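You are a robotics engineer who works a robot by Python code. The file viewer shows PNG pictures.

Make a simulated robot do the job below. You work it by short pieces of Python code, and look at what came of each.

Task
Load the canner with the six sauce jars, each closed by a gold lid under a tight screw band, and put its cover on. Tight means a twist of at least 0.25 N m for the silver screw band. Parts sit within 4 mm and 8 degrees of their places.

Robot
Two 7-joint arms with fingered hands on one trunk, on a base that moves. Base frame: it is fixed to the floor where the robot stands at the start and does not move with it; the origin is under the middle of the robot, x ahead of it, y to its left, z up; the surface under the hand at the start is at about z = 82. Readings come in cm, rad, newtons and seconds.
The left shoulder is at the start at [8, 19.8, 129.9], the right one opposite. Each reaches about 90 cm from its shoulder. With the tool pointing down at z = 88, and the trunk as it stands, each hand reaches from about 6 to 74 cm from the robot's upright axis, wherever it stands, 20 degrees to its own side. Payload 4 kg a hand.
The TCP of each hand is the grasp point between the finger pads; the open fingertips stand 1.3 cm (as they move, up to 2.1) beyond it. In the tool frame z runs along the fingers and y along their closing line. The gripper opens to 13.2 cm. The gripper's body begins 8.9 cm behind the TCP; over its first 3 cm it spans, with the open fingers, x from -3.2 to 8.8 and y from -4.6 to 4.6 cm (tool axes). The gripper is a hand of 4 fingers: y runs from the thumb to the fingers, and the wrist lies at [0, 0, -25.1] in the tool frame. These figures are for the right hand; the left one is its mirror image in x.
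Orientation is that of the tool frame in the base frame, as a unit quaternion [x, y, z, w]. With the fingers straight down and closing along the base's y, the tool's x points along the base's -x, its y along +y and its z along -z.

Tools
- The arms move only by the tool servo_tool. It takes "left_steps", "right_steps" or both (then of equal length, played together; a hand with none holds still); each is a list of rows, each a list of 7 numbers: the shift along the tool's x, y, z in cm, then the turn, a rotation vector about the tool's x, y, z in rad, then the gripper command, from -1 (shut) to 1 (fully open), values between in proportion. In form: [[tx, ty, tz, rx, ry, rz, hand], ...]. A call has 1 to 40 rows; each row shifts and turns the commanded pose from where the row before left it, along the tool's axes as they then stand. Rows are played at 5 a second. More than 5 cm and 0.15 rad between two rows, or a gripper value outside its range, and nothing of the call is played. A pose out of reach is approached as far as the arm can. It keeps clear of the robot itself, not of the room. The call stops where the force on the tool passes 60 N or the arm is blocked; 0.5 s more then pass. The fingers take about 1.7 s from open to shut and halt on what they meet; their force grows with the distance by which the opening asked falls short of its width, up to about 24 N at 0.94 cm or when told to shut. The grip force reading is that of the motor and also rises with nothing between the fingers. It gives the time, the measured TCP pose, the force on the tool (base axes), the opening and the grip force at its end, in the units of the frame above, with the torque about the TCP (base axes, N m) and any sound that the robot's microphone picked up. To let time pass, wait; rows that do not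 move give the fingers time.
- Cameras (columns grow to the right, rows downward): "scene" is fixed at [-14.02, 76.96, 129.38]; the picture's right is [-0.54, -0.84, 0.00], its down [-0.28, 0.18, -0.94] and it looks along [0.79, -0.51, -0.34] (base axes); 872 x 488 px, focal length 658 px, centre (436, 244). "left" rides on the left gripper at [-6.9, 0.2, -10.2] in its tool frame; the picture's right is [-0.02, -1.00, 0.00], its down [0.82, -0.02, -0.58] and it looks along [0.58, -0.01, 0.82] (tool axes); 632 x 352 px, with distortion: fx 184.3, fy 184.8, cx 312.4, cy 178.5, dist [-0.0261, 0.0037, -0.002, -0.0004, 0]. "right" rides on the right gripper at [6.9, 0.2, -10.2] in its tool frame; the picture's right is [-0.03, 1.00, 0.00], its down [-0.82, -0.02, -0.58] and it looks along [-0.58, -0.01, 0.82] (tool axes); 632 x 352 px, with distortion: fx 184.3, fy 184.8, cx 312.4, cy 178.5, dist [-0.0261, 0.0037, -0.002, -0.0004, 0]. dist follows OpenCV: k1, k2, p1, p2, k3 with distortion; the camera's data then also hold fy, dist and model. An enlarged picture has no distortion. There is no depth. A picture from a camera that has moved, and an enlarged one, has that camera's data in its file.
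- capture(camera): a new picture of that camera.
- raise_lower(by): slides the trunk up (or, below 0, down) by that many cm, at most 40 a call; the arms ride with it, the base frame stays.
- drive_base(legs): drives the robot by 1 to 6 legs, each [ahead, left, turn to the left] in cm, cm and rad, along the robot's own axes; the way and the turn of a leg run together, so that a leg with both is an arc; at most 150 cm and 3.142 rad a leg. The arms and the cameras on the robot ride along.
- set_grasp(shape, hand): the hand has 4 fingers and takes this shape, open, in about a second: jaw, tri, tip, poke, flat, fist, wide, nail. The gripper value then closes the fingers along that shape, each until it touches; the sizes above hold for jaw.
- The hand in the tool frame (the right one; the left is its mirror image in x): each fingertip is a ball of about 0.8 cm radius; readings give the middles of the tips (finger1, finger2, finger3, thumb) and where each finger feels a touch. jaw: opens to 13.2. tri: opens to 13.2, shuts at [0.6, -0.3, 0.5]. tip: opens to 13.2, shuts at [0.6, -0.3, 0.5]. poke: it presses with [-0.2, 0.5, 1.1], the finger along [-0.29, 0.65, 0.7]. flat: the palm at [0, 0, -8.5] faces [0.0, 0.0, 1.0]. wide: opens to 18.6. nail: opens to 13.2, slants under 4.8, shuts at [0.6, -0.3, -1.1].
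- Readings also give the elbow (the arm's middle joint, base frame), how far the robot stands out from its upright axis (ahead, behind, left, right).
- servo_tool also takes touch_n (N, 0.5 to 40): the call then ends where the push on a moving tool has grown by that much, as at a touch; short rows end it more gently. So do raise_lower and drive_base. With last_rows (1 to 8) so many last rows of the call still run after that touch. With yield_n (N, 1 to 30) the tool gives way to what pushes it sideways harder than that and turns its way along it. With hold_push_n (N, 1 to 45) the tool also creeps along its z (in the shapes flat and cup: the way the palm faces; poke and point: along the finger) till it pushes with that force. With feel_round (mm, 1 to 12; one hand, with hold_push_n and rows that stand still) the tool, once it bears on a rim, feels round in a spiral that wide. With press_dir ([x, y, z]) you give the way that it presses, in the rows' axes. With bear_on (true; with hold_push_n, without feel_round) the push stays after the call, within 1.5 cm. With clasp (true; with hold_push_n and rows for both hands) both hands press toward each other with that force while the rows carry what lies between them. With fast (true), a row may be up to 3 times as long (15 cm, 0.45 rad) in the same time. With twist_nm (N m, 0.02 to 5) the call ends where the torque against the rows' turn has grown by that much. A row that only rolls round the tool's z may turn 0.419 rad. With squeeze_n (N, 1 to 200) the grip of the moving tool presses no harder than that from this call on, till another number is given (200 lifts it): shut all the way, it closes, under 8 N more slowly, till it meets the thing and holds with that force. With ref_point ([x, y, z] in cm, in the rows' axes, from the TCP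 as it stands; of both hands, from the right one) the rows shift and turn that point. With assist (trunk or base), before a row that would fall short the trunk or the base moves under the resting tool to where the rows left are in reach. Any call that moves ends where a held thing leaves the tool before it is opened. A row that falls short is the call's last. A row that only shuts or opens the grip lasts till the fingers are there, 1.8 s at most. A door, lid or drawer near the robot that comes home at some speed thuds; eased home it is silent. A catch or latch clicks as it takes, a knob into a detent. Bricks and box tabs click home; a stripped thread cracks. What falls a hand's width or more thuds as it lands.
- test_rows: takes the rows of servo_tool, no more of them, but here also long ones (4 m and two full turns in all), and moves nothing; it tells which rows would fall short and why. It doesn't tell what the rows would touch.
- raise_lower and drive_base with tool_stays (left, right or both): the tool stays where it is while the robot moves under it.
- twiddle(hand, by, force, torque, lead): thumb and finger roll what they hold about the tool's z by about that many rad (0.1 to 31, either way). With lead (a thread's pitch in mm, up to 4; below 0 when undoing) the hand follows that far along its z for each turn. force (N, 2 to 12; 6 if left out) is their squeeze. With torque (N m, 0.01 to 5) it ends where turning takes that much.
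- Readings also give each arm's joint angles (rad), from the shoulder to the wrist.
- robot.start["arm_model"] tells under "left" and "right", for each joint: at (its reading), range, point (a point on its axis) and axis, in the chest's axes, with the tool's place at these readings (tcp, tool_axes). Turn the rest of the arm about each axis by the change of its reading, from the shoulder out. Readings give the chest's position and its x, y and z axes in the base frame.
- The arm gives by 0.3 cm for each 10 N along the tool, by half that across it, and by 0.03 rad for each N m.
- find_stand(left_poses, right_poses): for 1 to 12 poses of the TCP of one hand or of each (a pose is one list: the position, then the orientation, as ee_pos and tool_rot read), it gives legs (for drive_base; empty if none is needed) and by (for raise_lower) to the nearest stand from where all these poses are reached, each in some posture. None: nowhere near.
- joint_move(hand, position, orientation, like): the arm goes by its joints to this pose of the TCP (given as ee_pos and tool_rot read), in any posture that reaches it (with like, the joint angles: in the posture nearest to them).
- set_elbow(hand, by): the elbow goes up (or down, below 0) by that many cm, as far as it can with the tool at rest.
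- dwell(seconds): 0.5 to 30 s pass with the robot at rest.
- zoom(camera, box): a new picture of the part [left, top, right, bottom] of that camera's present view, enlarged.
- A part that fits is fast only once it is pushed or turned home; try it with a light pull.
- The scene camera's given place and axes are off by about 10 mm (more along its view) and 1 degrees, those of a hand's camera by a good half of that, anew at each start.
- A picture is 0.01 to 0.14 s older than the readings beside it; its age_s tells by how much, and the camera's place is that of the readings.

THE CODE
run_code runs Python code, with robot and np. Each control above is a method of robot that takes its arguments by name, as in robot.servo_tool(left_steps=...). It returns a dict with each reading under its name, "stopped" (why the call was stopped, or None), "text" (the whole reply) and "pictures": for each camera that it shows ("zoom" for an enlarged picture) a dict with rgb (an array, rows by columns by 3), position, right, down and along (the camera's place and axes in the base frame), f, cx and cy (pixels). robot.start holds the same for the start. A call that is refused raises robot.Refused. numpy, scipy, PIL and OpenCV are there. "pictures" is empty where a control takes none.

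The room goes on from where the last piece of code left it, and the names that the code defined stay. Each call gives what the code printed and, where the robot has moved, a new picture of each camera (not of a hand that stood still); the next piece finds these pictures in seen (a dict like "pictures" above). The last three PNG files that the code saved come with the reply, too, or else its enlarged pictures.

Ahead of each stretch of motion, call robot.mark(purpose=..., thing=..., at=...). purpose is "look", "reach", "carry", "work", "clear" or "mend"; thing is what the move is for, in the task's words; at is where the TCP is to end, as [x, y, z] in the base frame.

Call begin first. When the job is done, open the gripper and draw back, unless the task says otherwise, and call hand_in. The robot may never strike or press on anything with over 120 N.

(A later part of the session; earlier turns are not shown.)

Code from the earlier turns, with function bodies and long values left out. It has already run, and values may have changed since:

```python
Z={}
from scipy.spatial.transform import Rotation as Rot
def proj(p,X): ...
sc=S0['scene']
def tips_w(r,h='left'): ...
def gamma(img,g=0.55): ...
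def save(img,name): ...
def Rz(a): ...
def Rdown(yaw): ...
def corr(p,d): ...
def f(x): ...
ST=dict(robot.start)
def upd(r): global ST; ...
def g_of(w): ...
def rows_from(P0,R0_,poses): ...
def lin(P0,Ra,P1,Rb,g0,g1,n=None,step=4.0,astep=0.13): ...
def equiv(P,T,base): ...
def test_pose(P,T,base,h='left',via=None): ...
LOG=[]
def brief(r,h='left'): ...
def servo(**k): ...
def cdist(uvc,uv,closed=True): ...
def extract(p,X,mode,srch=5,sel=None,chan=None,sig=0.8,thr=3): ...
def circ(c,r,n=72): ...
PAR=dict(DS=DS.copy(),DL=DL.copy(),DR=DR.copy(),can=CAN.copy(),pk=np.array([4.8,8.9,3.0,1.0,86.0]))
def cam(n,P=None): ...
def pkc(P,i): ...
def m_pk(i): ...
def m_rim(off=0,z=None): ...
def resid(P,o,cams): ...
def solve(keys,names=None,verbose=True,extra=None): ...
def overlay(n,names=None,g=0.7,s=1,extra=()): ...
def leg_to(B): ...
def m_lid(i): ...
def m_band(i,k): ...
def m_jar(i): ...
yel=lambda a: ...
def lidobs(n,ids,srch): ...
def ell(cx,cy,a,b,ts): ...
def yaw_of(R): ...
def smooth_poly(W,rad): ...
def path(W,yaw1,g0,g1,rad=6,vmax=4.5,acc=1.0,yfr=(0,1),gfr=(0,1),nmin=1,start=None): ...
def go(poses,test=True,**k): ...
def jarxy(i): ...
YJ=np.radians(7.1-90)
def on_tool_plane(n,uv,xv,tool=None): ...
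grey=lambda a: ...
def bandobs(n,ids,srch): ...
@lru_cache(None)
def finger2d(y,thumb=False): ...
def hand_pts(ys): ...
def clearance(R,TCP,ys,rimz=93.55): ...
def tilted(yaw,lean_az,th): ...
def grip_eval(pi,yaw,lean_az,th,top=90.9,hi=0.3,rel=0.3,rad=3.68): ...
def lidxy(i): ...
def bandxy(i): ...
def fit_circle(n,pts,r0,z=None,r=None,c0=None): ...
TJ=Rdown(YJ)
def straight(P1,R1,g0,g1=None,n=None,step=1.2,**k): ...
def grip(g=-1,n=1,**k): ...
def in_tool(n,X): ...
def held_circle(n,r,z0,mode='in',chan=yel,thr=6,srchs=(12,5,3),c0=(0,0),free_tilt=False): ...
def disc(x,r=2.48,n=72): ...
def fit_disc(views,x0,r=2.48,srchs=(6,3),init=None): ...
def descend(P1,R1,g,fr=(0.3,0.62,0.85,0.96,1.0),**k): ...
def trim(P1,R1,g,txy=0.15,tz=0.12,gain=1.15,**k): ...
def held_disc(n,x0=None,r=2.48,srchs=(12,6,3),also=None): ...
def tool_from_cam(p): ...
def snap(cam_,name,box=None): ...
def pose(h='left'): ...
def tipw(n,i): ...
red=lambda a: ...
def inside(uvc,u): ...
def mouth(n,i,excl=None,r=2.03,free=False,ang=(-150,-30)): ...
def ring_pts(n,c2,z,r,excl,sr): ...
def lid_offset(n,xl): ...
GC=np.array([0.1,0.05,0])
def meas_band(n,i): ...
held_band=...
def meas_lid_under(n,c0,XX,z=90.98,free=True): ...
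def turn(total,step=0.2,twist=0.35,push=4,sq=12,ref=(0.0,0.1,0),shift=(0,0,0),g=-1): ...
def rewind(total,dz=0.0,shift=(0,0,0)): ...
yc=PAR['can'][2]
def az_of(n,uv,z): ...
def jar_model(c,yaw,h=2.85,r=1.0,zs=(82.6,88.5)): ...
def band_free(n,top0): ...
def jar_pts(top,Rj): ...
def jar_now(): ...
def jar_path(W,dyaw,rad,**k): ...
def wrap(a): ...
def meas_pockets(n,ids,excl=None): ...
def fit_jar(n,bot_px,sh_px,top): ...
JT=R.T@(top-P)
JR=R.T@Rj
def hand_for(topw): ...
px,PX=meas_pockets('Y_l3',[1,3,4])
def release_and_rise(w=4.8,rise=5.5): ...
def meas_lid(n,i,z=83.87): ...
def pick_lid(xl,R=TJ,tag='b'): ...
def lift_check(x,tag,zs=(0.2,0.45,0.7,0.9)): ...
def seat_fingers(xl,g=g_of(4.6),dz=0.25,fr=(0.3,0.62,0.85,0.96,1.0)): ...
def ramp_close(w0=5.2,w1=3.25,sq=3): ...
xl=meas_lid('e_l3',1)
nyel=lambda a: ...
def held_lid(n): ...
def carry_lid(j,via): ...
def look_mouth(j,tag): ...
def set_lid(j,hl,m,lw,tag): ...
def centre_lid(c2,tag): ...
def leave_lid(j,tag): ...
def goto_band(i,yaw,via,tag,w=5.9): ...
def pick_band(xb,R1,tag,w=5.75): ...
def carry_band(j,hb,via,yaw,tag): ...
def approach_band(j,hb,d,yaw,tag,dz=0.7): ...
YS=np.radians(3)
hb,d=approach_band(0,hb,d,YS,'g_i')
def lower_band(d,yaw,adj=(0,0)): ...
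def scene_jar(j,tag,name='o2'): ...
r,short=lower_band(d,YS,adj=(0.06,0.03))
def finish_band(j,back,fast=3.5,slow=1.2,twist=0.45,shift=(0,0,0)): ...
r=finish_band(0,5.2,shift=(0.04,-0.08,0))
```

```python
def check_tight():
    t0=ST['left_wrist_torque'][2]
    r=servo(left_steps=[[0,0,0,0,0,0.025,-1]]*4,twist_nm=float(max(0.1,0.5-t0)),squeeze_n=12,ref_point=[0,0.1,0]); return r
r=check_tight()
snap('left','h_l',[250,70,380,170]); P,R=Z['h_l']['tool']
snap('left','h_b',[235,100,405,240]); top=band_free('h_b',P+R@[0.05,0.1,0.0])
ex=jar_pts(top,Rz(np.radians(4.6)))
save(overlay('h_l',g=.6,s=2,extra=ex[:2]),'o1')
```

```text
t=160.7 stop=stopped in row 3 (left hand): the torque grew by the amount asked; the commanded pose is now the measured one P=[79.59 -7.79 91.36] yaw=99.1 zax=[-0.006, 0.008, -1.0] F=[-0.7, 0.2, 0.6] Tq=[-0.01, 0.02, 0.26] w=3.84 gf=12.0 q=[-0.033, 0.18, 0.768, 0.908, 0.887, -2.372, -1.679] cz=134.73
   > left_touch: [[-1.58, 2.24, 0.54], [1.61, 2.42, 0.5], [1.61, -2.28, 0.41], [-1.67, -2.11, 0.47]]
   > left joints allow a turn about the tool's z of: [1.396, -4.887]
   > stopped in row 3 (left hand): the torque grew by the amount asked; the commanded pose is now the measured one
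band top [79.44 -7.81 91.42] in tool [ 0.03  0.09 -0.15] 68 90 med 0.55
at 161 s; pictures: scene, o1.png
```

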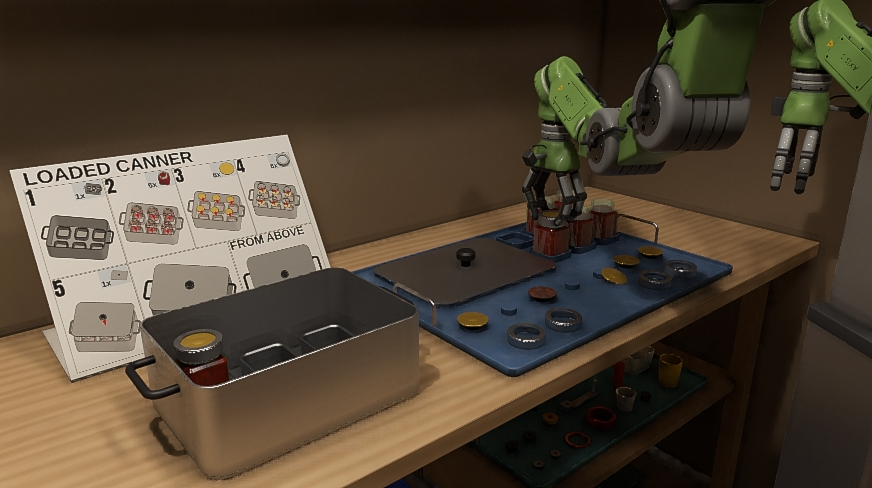

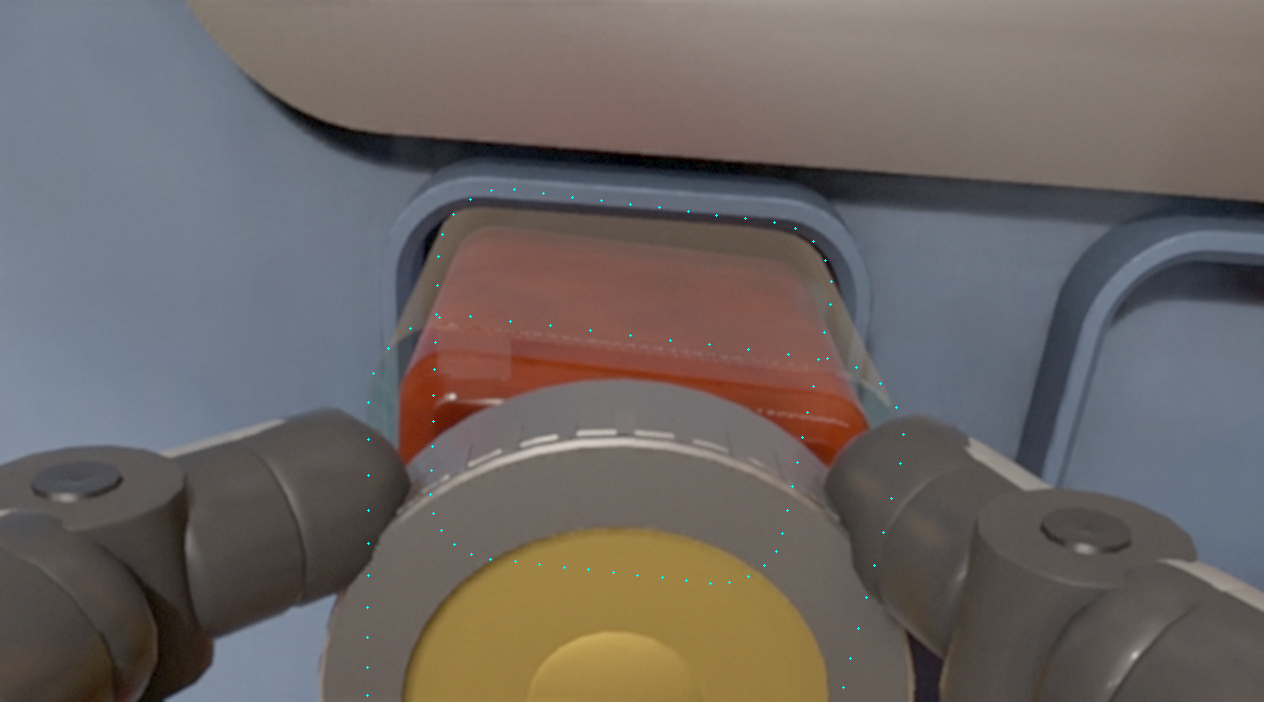

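```python
def regrip_lean(top,JY,k,sgn,tag,lean=np.radians(10)):
    """hand yaw = JY + k*90deg; sgn=+1 leans toward tool +y, -1 toward -y, 0 upright"""
    global JT,JR
    P,R=pose(); yw=JY+k*np.pi/2; RG=tilted(yw,yw+sgn*np.pi/2,lean*abs(sgn))
    want=np.array([0.03,0.07-0.134*sgn,-0.24 if sgn else -0.15]); T=top-RG@want
    robot.mark(purpose='reach',thing='sauce jar',at=list(T))
    ps=[(P,R,g_of(4.8)),(P,R,g_of(5.4))]+lin(P,R,T,RG,g_of(5.4),g_of(5.4),astep=0.09)+[(T,RG,g_of(5.4))]
    r=go(ps)
    snap('left',tag,[235,90,405,240]); top=band_free(tag,top); P,R=Z[tag]['tool']; e=R.T@(top-P)-want
    if abs(e[2])>0.13 or np.hypot(*e[:2])>0.25: go([(top-RG@want,RG,g_of(5.4))])
    r=grip(-1,squeeze_n=20)
    snap('left',tag,[235,90,405,240]); P,R=Z[tag]['tool']; top=band_free(tag,top)
    print('tips rel band top',(P+Z[tag]['tips']@R.T-top)[:,2])
    JT=R.T@(top-P); JR=R.T@Rz(JY); return top
def carry_jar(pi,via,nq,tag,ids):
    robot.mark(purpose='carry',thing='sauce jar',at=[*pkc(PAR,pi),91.0])
    top,Rj=jar_now(); y0=np.arctan2(Rj[1,0],Rj[0,0]); pc=pkc(PAR,pi)
    W=[np.r_[top[:2],104.4]]+via+[np.r_[pc,104.4],np.r_[pc,95.3]]
    ps=jar_path(W,yc+nq*np.pi/2-y0,rad=[7]+[16]*len(via)+[5],yfr=(0.17,0.85),acc=0.7); print(len(ps))
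    r=go(ps); look_pocket(pi,tag,ids)
def look_pocket(pi,tag,ids):
    global px,PX,top
    snap('left',tag,[225,0,425,200] if pi<3 else [200,0,400,200]); P,R=Z[tag]['tool']; px,PX=meas_pockets(tag,ids); top=band_free(tag,P+R@JT)
    ex=jar_pts(top,R@JR); save(overlay(tag,s=2,extra=ex[:2]+PX),'o2')
    u=proj(cam(snap('left','tmp')),ex[0]); cu=u.mean(0); v0=u[:,1].min()
    snap('left',tag+'z',[int(cu[0]-52),int(v0-20),int(cu[0]+52),int(v0+38)]); save(overlay(tag+'z',s=2,g=.5,extra=[ex[0],ex[1],PX[pi]]),'o1')
    print('jar bottom',top-8.6*(R@JR)[:,2],'pocket',PX[pi].mean(0))
JY=np.radians(4.7)
top=regrip_lean(top,JY,1,+1,'h_r')
carry_jar(3,[np.r_[77,28,104.4]],2,'h_p',[1,4])
```

```text
t=163.2 stop=None P=[79.65 -7.7  91.18] yaw=93.7 zax=[0.177, 0.009, -0.984] F=[-0.4, 0.1, 0.1] Tq=[0.0, 0.0, 0.03] w=5.3 gf=0.2 q=[-0.073, 0.038, 0.742, 1.15, 0.7, -2.217, -1.859] cz=134.73
   > left joints allow a turn about the tool's z of: [1.222, -5.061]
band top [79.43 -7.84 91.51] in tool [ 0.08  0.08 -0.27] 70 72 med 0.34
t=164.5 stop=None P=[79.66 -7.66 91.08] yaw=94.0 zax=[0.171, 0.017, -0.985] F=[-0.9, -1.9, 0.1] Tq=[-0.03, 0.25, 0.19] w=3.89 gf=19.9 q=[-0.077, 0.044, 0.742, 1.14, 0.7, -2.225, -1.847] cz=134.73
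   > left_touch: [[-1.57, 2.55, 1.05], [1.56, 2.55, 0.41], [1.53, -2.35, 0.36], [-1.61, -2.08, 0.39]]
   > left joints allow a turn about the tool's z of: [1.222, -5.061]
tips [[-1.81, 2.88, 0.49], [1.8, 2.98, 0.59], [1.83, -2.77, 0.44], [-1.84, -2.48, 0.45]]
band top [79.3  -7.87 91.4 ] in tool [ 0.05  0.07 -0.33] 63 73 med 0.48
tips rel band top [-1.29 -1.42 -0.28 -0.33]
34
t=172.5 stop=None P=[54.1  62.52 94.64] yaw=-83.7 zax=[-0.164, -0.024, -0.986] F=[0.7, 0.2, -3.7] Tq=[0.03, 0.01, 0.0] w=3.85 gf=20.1 q=[1.525, 0.51, 0.834, 0.34, 0.644, -2.215, -0.267] cz=134.59
   > left_touch: [[-1.63, 2.31, 0.56], [1.55, 2.6, 0.47], [1.62, -2.29, 0.43], [-1.64, -2.03, 0.46]]
   > left joints allow a turn about the tool's z of: [2.967, -3.316]
pockets offset [ 0.14  0.03 -0.15] yaw 0.15 [20, 29] med 0.3
band top [54.27 62.67 94.85] in tool [ 0.12  0.1  -0.26] 66 90 med 0.55
jar bottom [54.34 62.65 86.25] pocket [54.16 62.43 85.36]
at 173 s; pictures: scene, left, o2.png, o1.png
```

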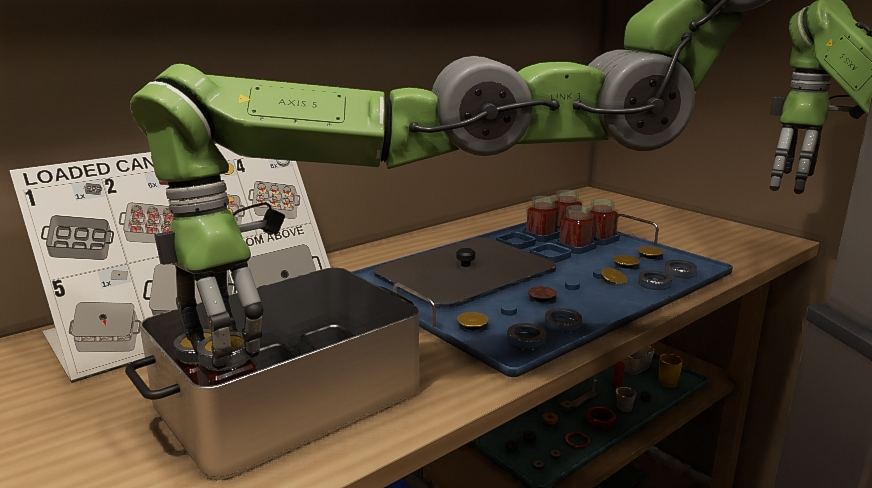

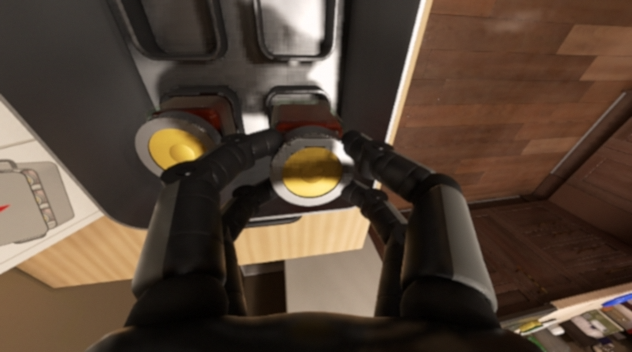

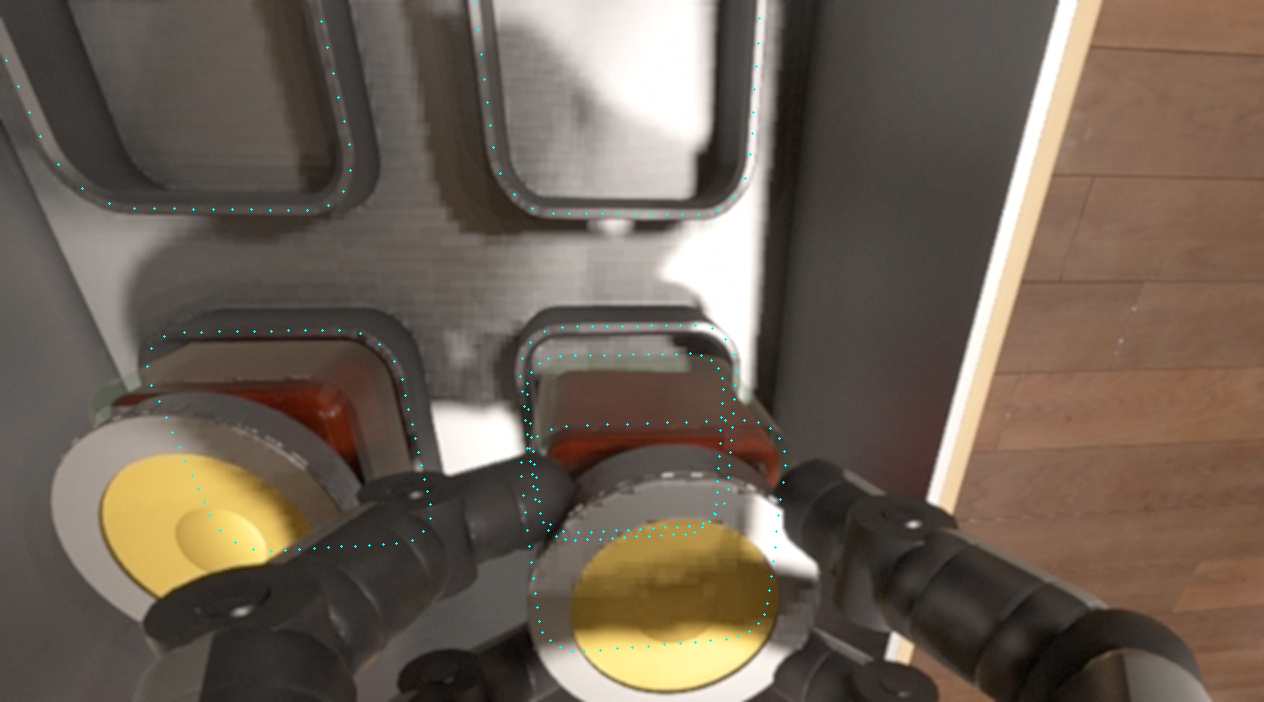

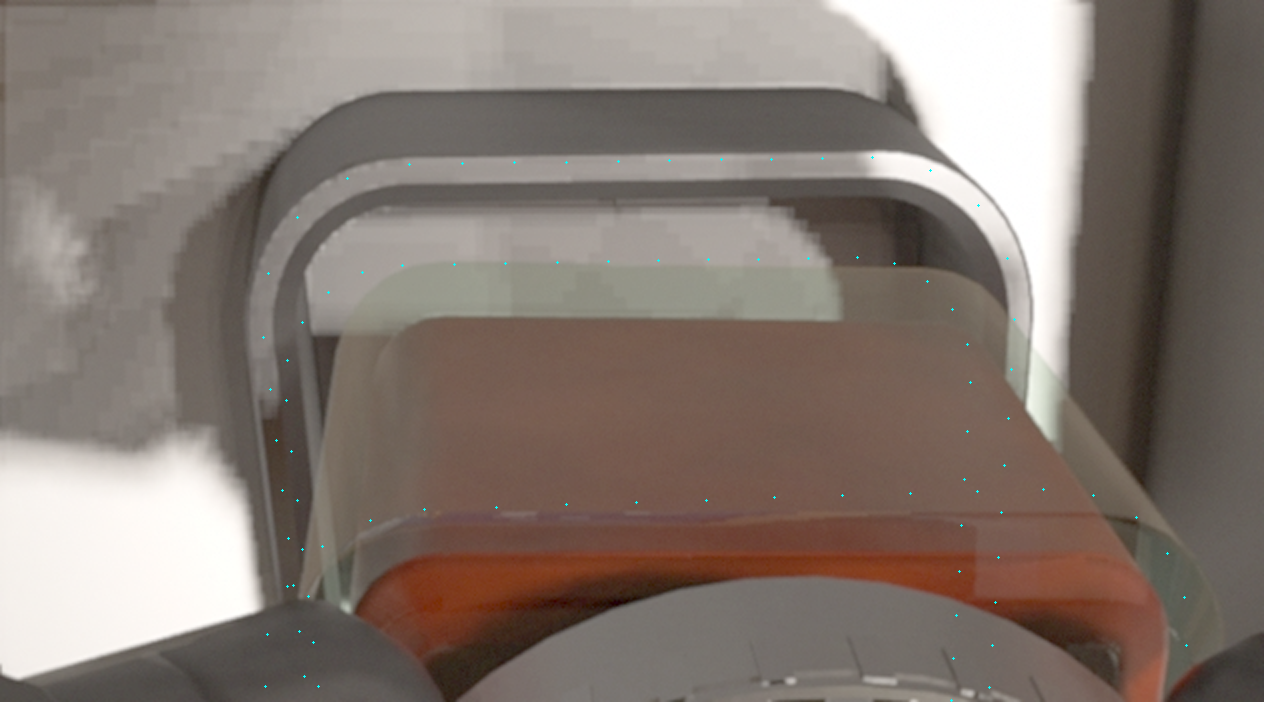

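```python
bot_px=np.array([(345,325),(370,288),(425,263),(600,264),(800,266),(930,268),(975,284),(1005,315)])/2-.25
sh_px=np.array([(425,517),(700,516),(1000,519),(1130,520),(1222,620)])/2-.25
P,R=Z['h_p']['tool']; Rj=fit_jar('h_pz',bot_px,sh_px,top)
ex=jar_pts(top,Rj); save(overlay('h_pz',s=2,g=.5,extra=[ex[0],ex[1],PX[3]]),'o1')
JT2=R.T@(top-P); JR2=R.T@Rj; Rt=Rz(yc+np.pi+px[3])@JR2.T
T=np.r_[PX[3].mean(0)[:2],top[2]]-Rt@JT2
print(P,T,np.degrees(Rot.from_matrix(Rt@R.T).as_rotvec()),px,np.degrees(yc))
```

```text
rot deg [-0.25  2.3  -0.98] res [ 0.9  1.7  0.  -1.9 -1.8 -0.1  1.9  2.6 -3.3 -4.4 -5.4 -2.1  2.7 -0.1  0.8 -0.3] bottom [53.99 62.62 86.25] axis [0.03 0.01 1.  ] yaw -173.9
[54.15 62.53 94.61] [54.04 62.29 94.61] [ 0.39 -1.88  1.23] [ 0.14  0.03 -0.15  0.  ] 7.214032160342998
at 173 s; pictures: o1.png
```

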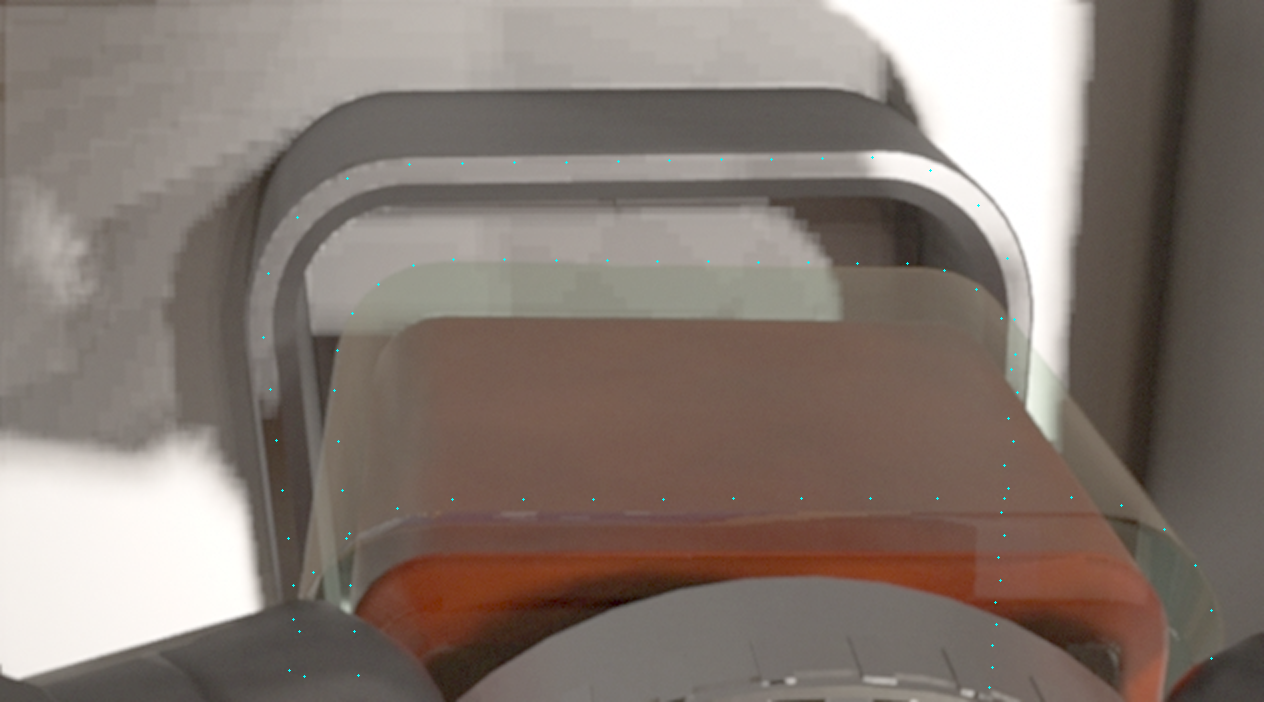

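```python
JT,JR=JT2,JR2
r=go([(T,Rt,-1)]*2)
look_pocket(3,'h_q',[1,4])
```

```text
t=173.4 stop=None P=[54.08 62.32 94.68] yaw=-82.3 zax=[-0.13, -0.024, -0.991] F=[0.4, -0.2, -3.3] Tq=[-0.01, -0.02, 0.06] w=3.85 gf=19.9 q=[1.538, 0.464, 0.88, 0.356, 0.674, -2.213, -0.257] cz=134.59
   > left_touch: [[-1.58, 2.32, 0.54], [1.58, 2.59, 0.46], [1.59, -2.37, 0.44], [-1.56, -1.99, 0.4]]
   > left joints allow a turn about the tool's z of: [2.967, -3.316]
pockets offset [ 0.18 -0.   -0.1 ] yaw -0.1 [21, 27] med 0.2
band top [54.21 62.41 94.93] in tool [ 0.13  0.11 -0.24] 64 90 med 0.46
jar bottom [54.22 62.4  86.33] pocket [54.23 62.43 85.41]
at 173 s; pictures: scene, o2.png, o1.png
```

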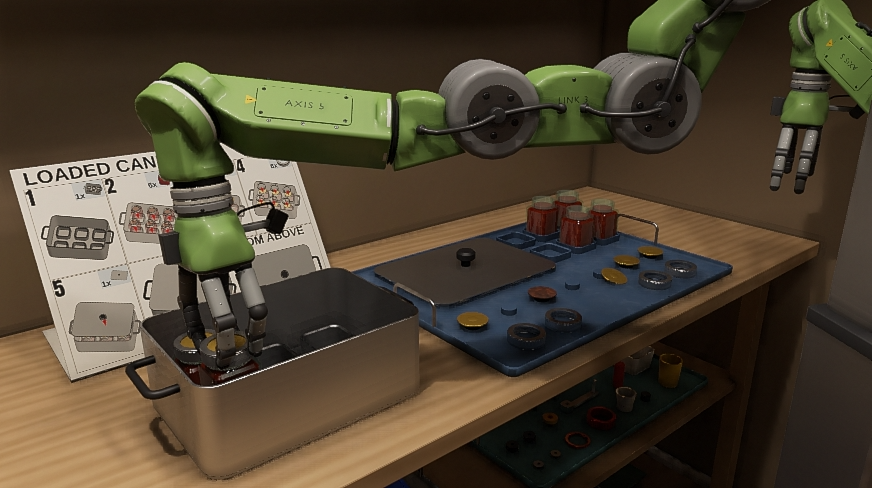

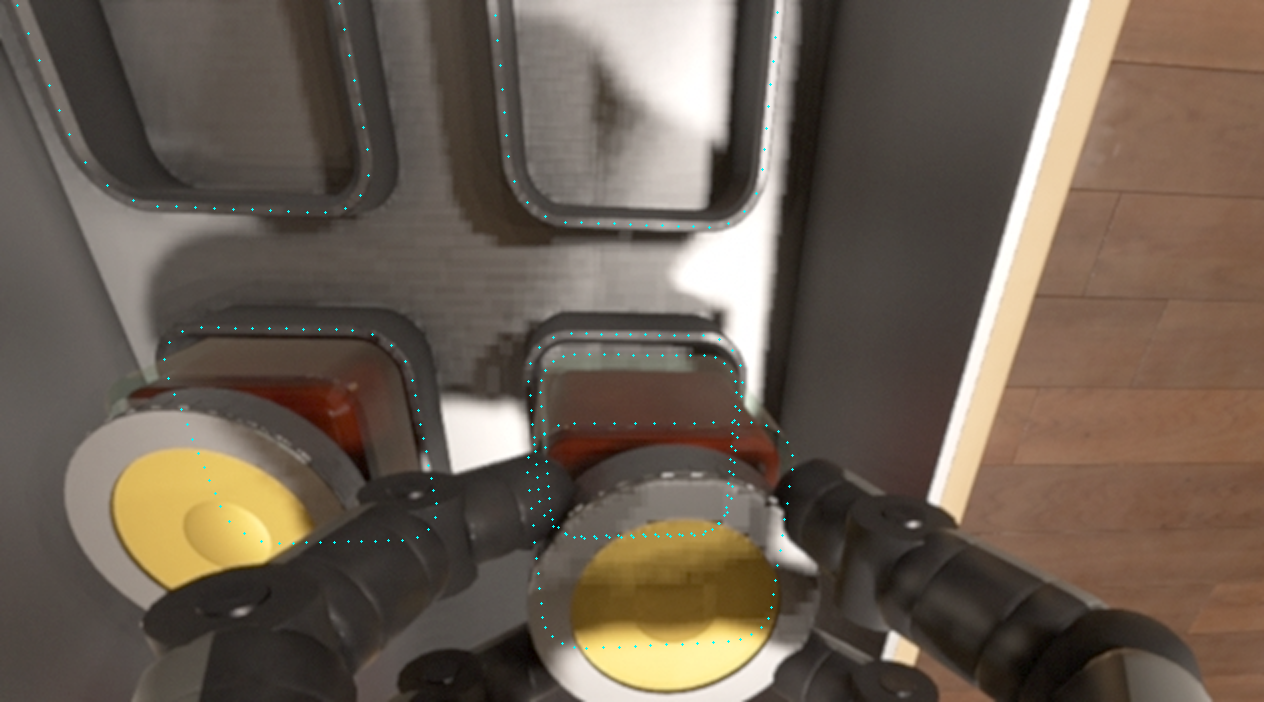

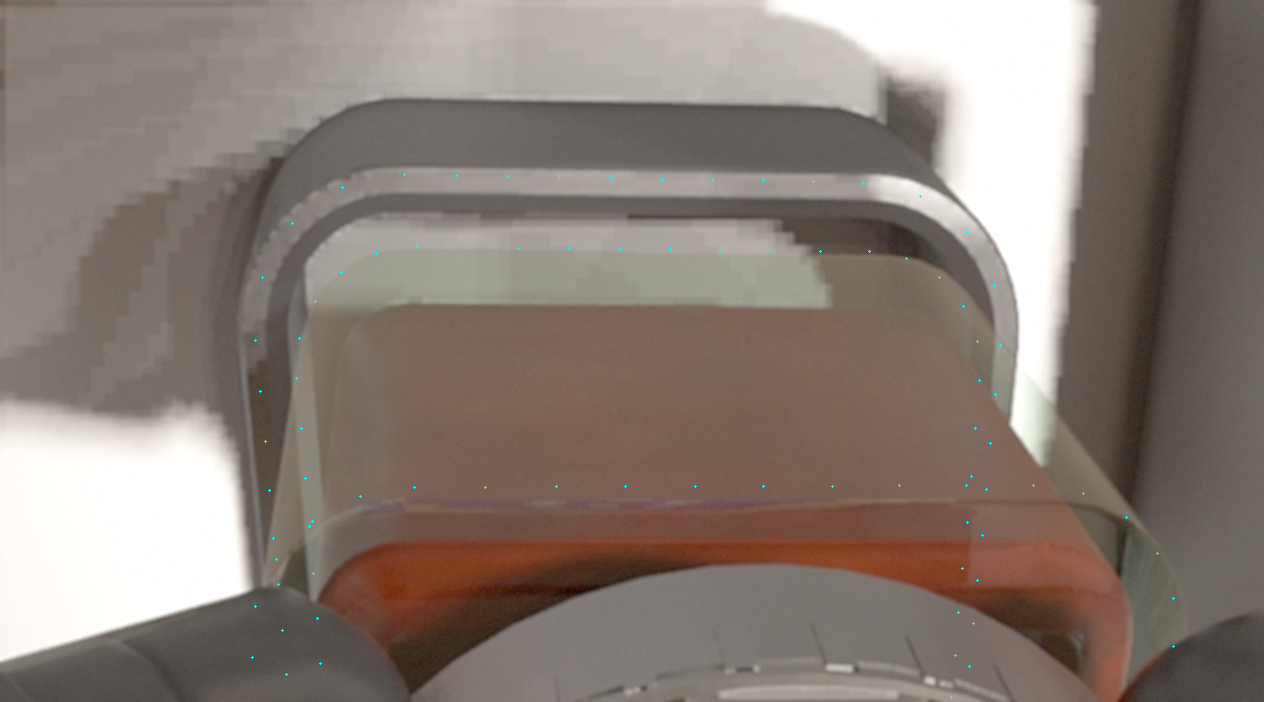

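```python
P0,Ra=pose()
zs=[0.35,0.7,1.1,1.6,2.1,2.6,3.0,3.3,3.55,3.75,3.95,4.15,4.35,4.6]
r=go([(P0-[0,0,z],Ra,-1) for z in zs],touch_n=5)
P1,_=pose(); print('went down',P0[2]-P1[2])
snap('left','h_r',[200,60,420,240]); top=band_free('h_r',P1+Ra@JT); save(gamma(Z['h_r']['rgb'],.6),'o1')
```

```text
t=176.4 stop=stopped in row 13 (left hand): the force on the tool changed by as much as was asked; the commanded pose now lies on the row's line, as far along as the tool got P=[54.19 62.31 91.06] yaw=-82.3 zax=[-0.13, -0.024, -0.991] F=[0.0, -1.0, -2.2] Tq=[-0.01, 0.01, 0.0] w=3.85 gf=20.1 q=[1.536, 0.475, 0.78, 0.375, 0.609, -2.103, -0.312] cz=134.59
   > left_touch: [[-1.63, 2.29, 0.53], [1.63, 2.6, 0.51], [1.58, -2.26, 0.41], [-1.57, -2.11, 0.41]]
   > left joints allow a turn about the tool's z of: [2.793, -3.316]
   > stopped in row 13 (left hand): the force on the tool changed by as much as was asked; the commanded pose now lies on the row's line, as far along as the tool got
went down 3.755805440380172
band top [54.19 62.35 91.32] in tool [ 0.07  0.07 -0.39] 87 90 med 0.25
at 176 s; pictures: scene, left, o1.png
```

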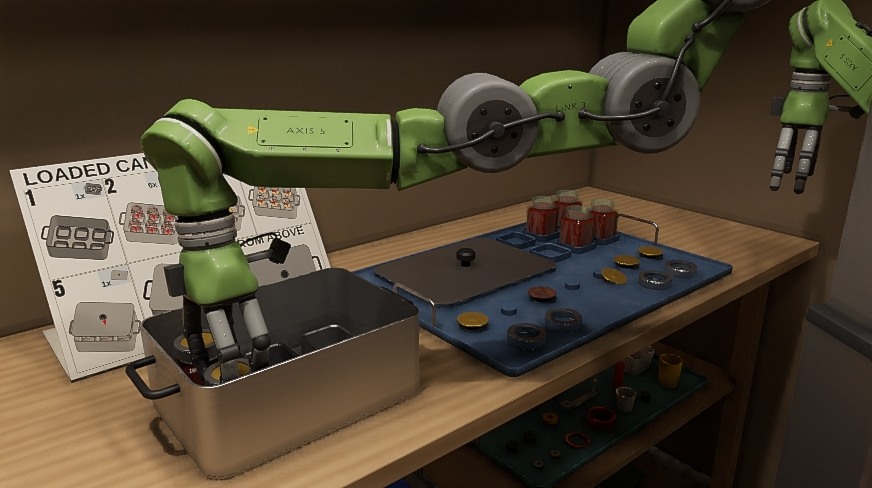

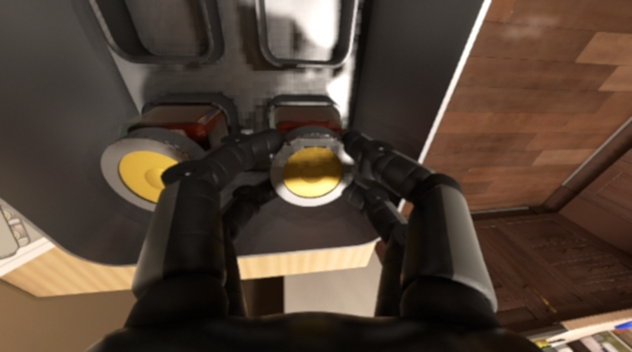

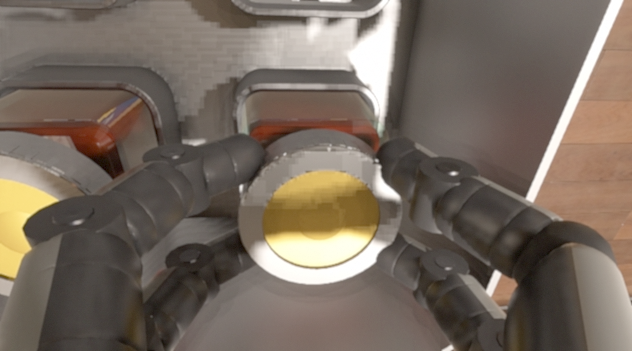

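```python
for i in (35,36): print(LOG[i]['left_joint angles'],LOG[i]['left_elbow'],LOG[i]['text'][:200].replace('\n',' '))
r=go(release_and_rise(rise=6.3))
snap('left','i_0',[130,30,450,230]); save(gamma(Z['i_0']['rgb'],.6),'o1')
GN=g_of(4.8); b=np.r_[lidxy(0),0]-TJ@GC
ps=path([np.array([66,42,97.6]),np.array([64.5,29,95.0]),np.r_[b[:2],90.0],np.r_[b[:2],86.5]],YJ,1,GN,rad=[10,8,3],gfr=(0,0.6),acc=0.8)
P0,Ra=pose(); print(len(ps)); print(robot.test_rows(left_steps=rows_from(P0,Ra,ps))['text'][:400])
```

```text
[1.503, 0.613, 0.902, 0.29, 0.88, -2.152, -0.197] [46.58, 35.97, 118.18] time: 88.8 left_ee_pos: [63.52, 63.67, 96.55] left_tool_rot: [0.651, 0.756, 0.049, 0.054] left_force: [0.4, 0.6, 0.9] left_wrist_torque: [-0.02, 0.0, -0.01] left_width: 4.81 left_grasp_force: 0.1 left
[0.494, -0.721, 1.093, 1.442, 0.819, -2.272, 0.84] [33.3, 11.6, 108.05] time: 95.0 left_ee_pos: [63.68, 15.29, 86.36] left_tool_rot: [0.66, 0.752, 0.003, 0.001] left_force: [-1.0, -0.3, -0.1] left_wrist_torque: [-0.05, 0.0, -0.02] left_width: 5.53 left_grasp_force: 0.0 le
t=179.2 stop=None P=[54.52 62.3  97.39] yaw=-82.3 zax=[-0.13, -0.024, -0.991] F=[0.0, 0.3, 0.0] Tq=[0.01, 0.03, -0.01] w=4.81 gf=0.0 q=[1.534, 0.483, 0.944, 0.307, 0.71, -2.271, -0.218] cz=134.66
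   > left joints allow a turn about the tool's z of: [3.142, -3.316]
16
every row is in reach
left fingertips at the last pose, as now bent (base frame): [[65.8, 21.6, 86.0], [65.3, 25.1, 86.0], [59.0, 24.3, 86.0], [59.5, 20.7, 86.0]]
at 179 s; pictures: scene, left, o1.png
```

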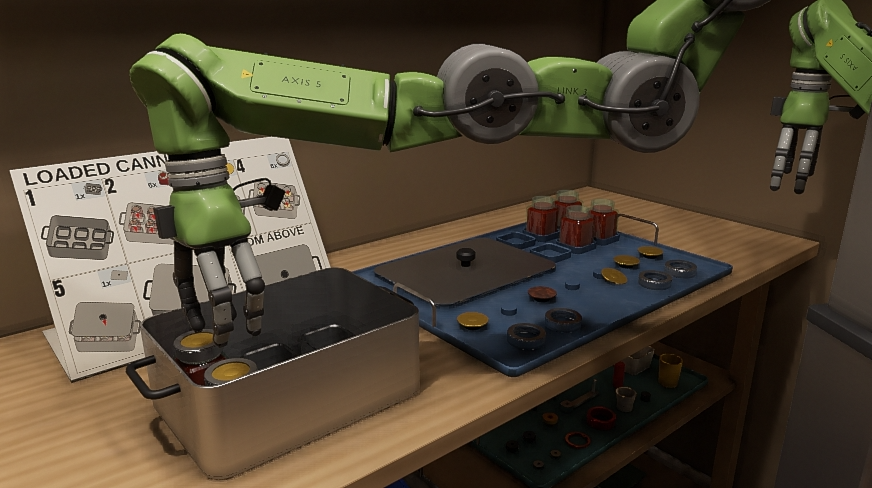

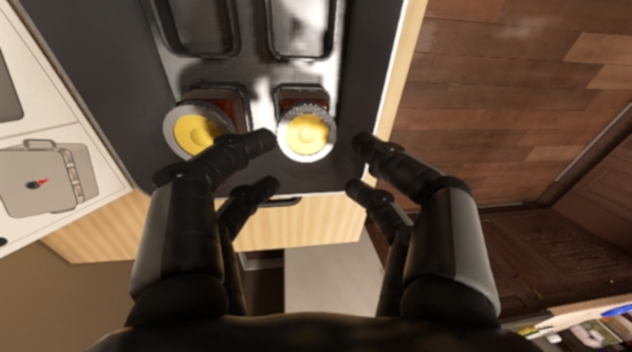

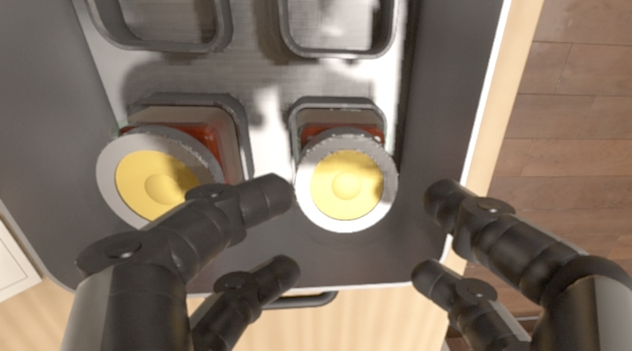

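```python
robot.mark(purpose='reach',thing='gold lid',at=[*lidxy(0),83.3])
r=upd(robot.set_grasp(shape='nail',hand='left'))
ps=path([np.array([66,42,98.0]),np.array([64.5,29,95.5]),np.r_[b[:2],90.5],np.r_[b[:2],86.5]],YJ,1,GN,rad=[10,8,3],gfr=(0,0.6),acc=0.7,vmax=4.0)
r=go(ps)
snap('left','i_1',[235,70,405,210]); xl=meas_lid('i_1',0); save(overlay('i_1',s=2,extra=[circ(xl,2.47)]),'o1')
```

```text
Traceback (most recent call last):
  File "code96", line 4, in <module>
    r=go(ps)
  File "code20", line 33, in go
    if not t.startswith('every'): raise RuntimeError(t)
                                  ^^^^^^^^^^^^^^^^^^^^^
RuntimeError: left hand would fall short: row 13 (row 13: the arm would meet the robot's body; short by 1.1 cm and 0.0 rad; another posture of the arm reaches the last pose; with assist the robot looks for a place from which the rows are in reach)
at 180 s; pictures: scene, left
```

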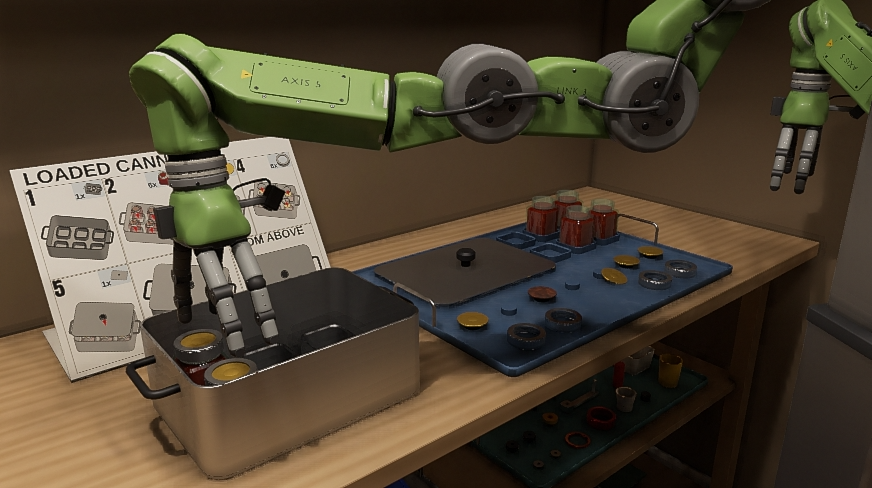

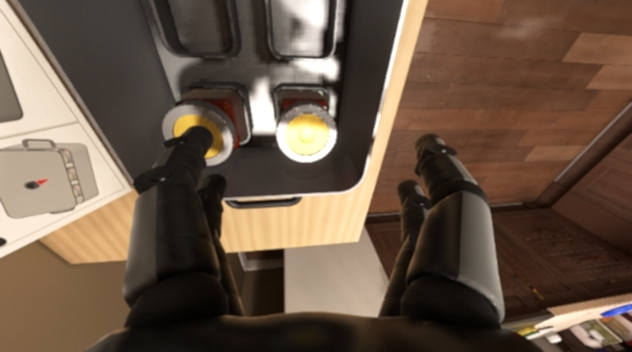

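```python
ps=path([np.array([67,44,97.8]),np.array([69,30,94.5]),np.r_[b[:2],89.8],np.r_[b[:2],86.5]],YJ,1,GN,rad=[10,7,2.5],gfr=(0,0.6),acc=0.7,vmax=4.0)
for p in ps: print(p[0].round(1),end=' ')
r=go(ps)
snap('left','i_1',[235,70,405,210]); xl=meas_lid('i_1',0); save(overlay('i_1',s=2,extra=[circ(xl,2.47)]),'o1')
```

```text
[54.7 61.8 97.3] [55.4 60.8 97.4] [56.5 59.2 97.4] [58.  57.  97.5] [59.9 54.4 97.5] [61.9 51.3 97.6] [63.9 48.2 97.6] [65.6 44.9 97.4] [66.9 41.4 97. ] [67.8 37.9 96.4] [68.2 34.3 95.5] [68.  30.8 94.3] [66.7 27.7 92.9] [64.8 25.5 91.4] [63.3 23.9 90.1] [62.6 23.2 88.4] [62.5 23.1 87.1] [62.5 23.1 86.5] t=185.3 stop=None P=[62.15 23.01 86.34] yaw=-82.9 zax=[-0.001, -0.001, -1.0] F=[-0.1, 0.9, -0.4] Tq=[-0.01, 0.01, 0.0] w=4.88 gf=0.1 q=[0.766, -0.654, 1.03, 1.463, 0.86, -2.328, 0.6] cz=134.58
   > left joints allow a turn about the tool's z of: [3.84, 0.0]
lid [62.6  23.38 83.78] vs model [ 0.03  0.17 -0.09] 90 med 0.05
at 185 s; pictures: scene, left, o1.png
```

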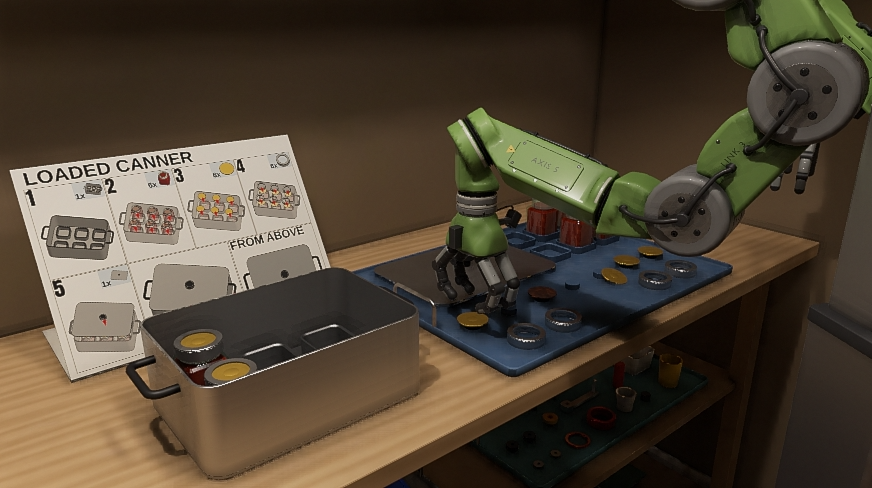

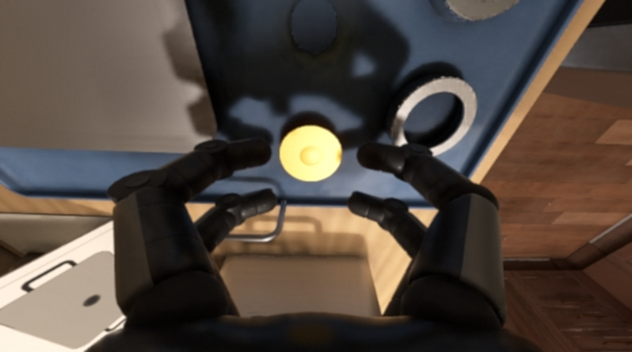

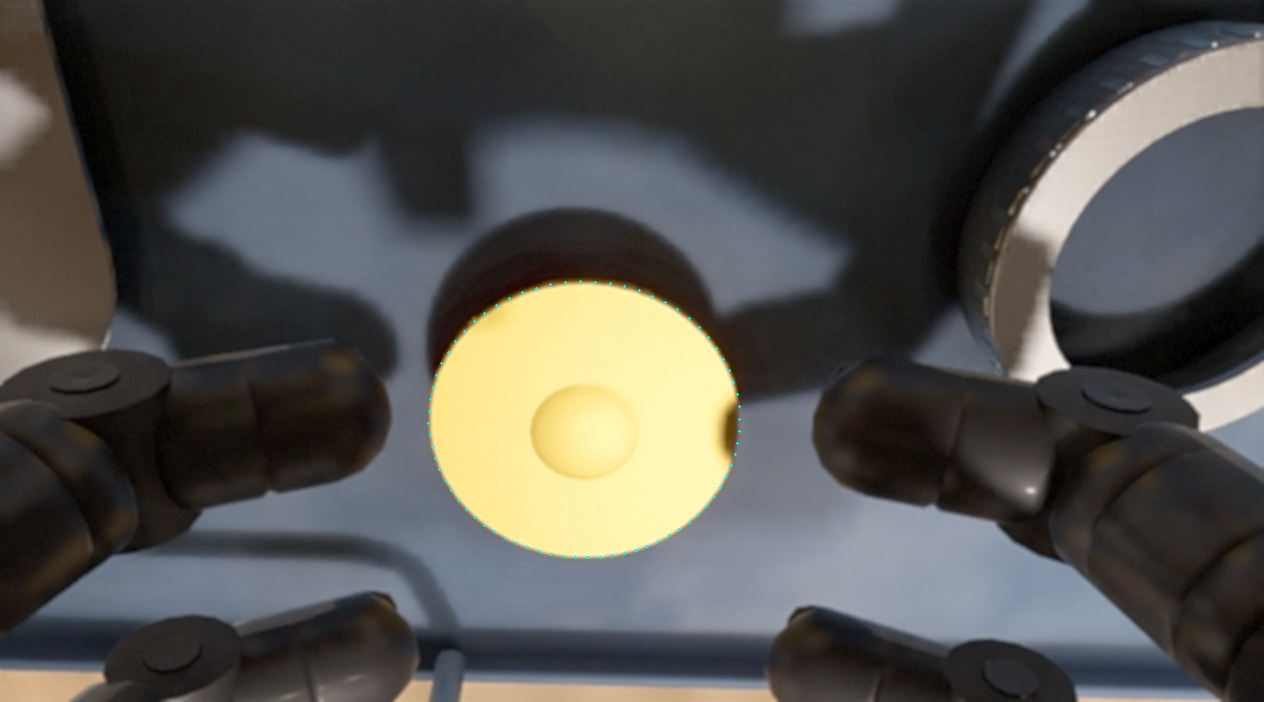

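```python
r=descend(xl+[0,0,-0.6]-TJ@GC,TJ,GN)
snap('left','i_2',[235,100,405,250]); P,R=Z['i_2']['tool']; x2=meas_lid('i_2',0); print('lid in tool',R.T@(x2-P))
e=R.T@(x2-P)
if np.hypot(e[0]-0.1,e[1]-0.05)<0.4 and -0.85<e[2]<-0.35:
    r=grip(-1,squeeze_n=5)
    snap('left','i_3',[235,100,405,250]); hl,HX=held_lid('i_3'); save(overlay('i_3',s=2,extra=[HX]),'o1')
```

```text
t=186.6 stop=None P=[62.45 23.15 83.31] yaw=-82.9 zax=[-0.004, -0.002, -1.0] F=[0.3, -0.2, -0.1] Tq=[-0.01, 0.01, -0.01] w=4.88 gf=0.1 q=[0.768, -0.607, 0.935, 1.44, 0.784, -2.21, 0.522] cz=134.58
   > left joints allow a turn about the tool's z of: [3.665, -0.873]
lid [62.57 23.24 83.96] vs model [0.   0.03 0.09] 90 med 0.23
lid in tool [ 0.14  0.09 -0.54]
t=188.1 stop=None P=[62.56 23.09 83.43] yaw=-82.9 zax=[-0.003, -0.0, -1.0] F=[-0.2, -1.0, 1.5] Tq=[-0.02, 0.03, 0.03] w=2.95 gf=4.0 q=[0.768, -0.607, 0.935, 1.44, 0.784, -2.211, 0.524] cz=134.59
   > left_touch: [[-1.49, 1.82, -0.47], [1.51, 1.66, -0.48], [1.45, -1.96, -0.45], [-1.47, -2.0, -0.46]]
   > left joints allow a turn about the tool's z of: [3.665, -0.873]
tips [[-1.73, 2.18, -1.07], [1.78, 2.08, -1.06], [1.81, -2.32, -1.25], [-1.93, -2.5, -1.16]]
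held lid [-0.07 -0.04 -0.63] 67 med 0.23
at 188 s; pictures: scene, left, o1.png
```

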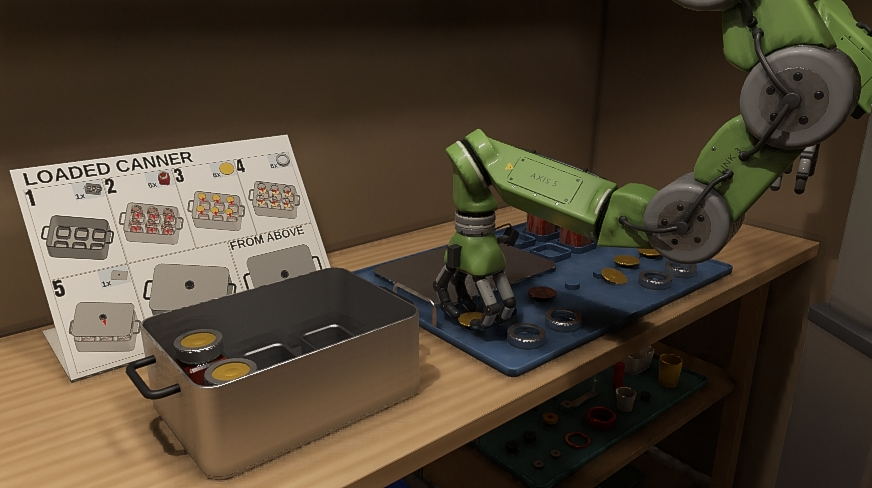

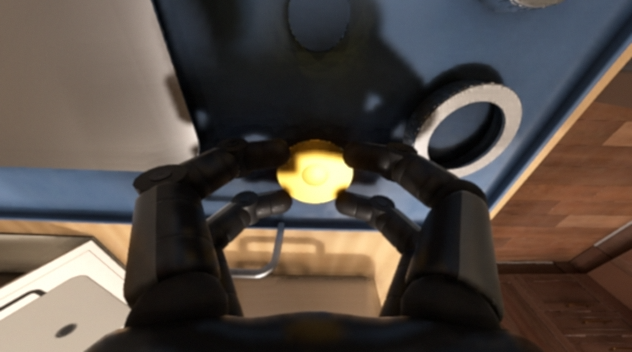

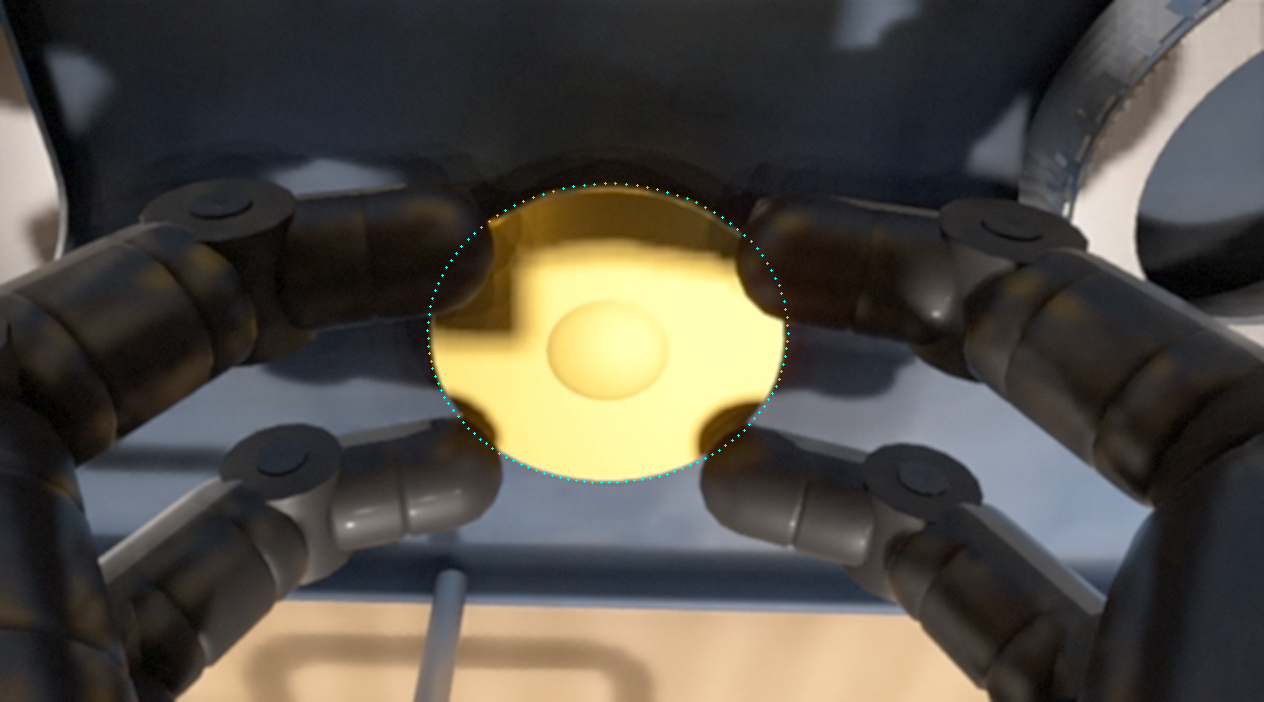

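```python
for i in (52,53,54): print(LOG[i]['left_touch'],LOG[i]['left_fingertips'],LOG[i]['left_width'],LOG[i]['left_grasp_force'],LOG[i]['left_force'])
print([jarxy(j) for j in range(6)])
```

```text
[[-1.45, 1.8, -0.51], [1.47, 1.83, -0.51], [1.49, -1.9, -0.5], [-1.37, -2.03, -0.49]] [[-1.87, 2.12, -1.15], [1.88, 2.2, -1.07], [1.84, -2.35, -1.05], [-1.85, -2.42, -1.09]] 3.0 5.2 [0.6, 1.3, 2.5]
[[-1.57, 1.7, -0.49], [1.47, 1.71, -0.55], [1.46, -1.85, -0.51], [-1.31, -1.97, -0.41]] [[-1.87, 2.12, -1.15], [1.88, 2.2, -1.07], [1.84, -2.35, -1.05], [-1.85, -2.42, -1.09]] 2.96 4.9 [-0.6, -0.2, 0.2]
[[-1.51, 1.71, -0.49], [1.37, 1.79, -0.47], [1.51, -1.97, -0.59], [-1.47, -1.99, -0.42]] [[-1.87, 2.12, -1.15], [1.88, 2.2, -1.07], [1.84, -2.35, -1.05], [-1.85, -2.42, -1.09]] 2.94 4.9 [-0.4, 0.1, -0.4]
[array([79.65, -7.85]), array([ 80.62, -15.71]), array([ 81.57, -23.59]), array([89. , -6.6]), array([ 89.97, -14.45]), array([ 90.91, -22.37])]
at 188 s; pictures: none, as the robot has not moved
```

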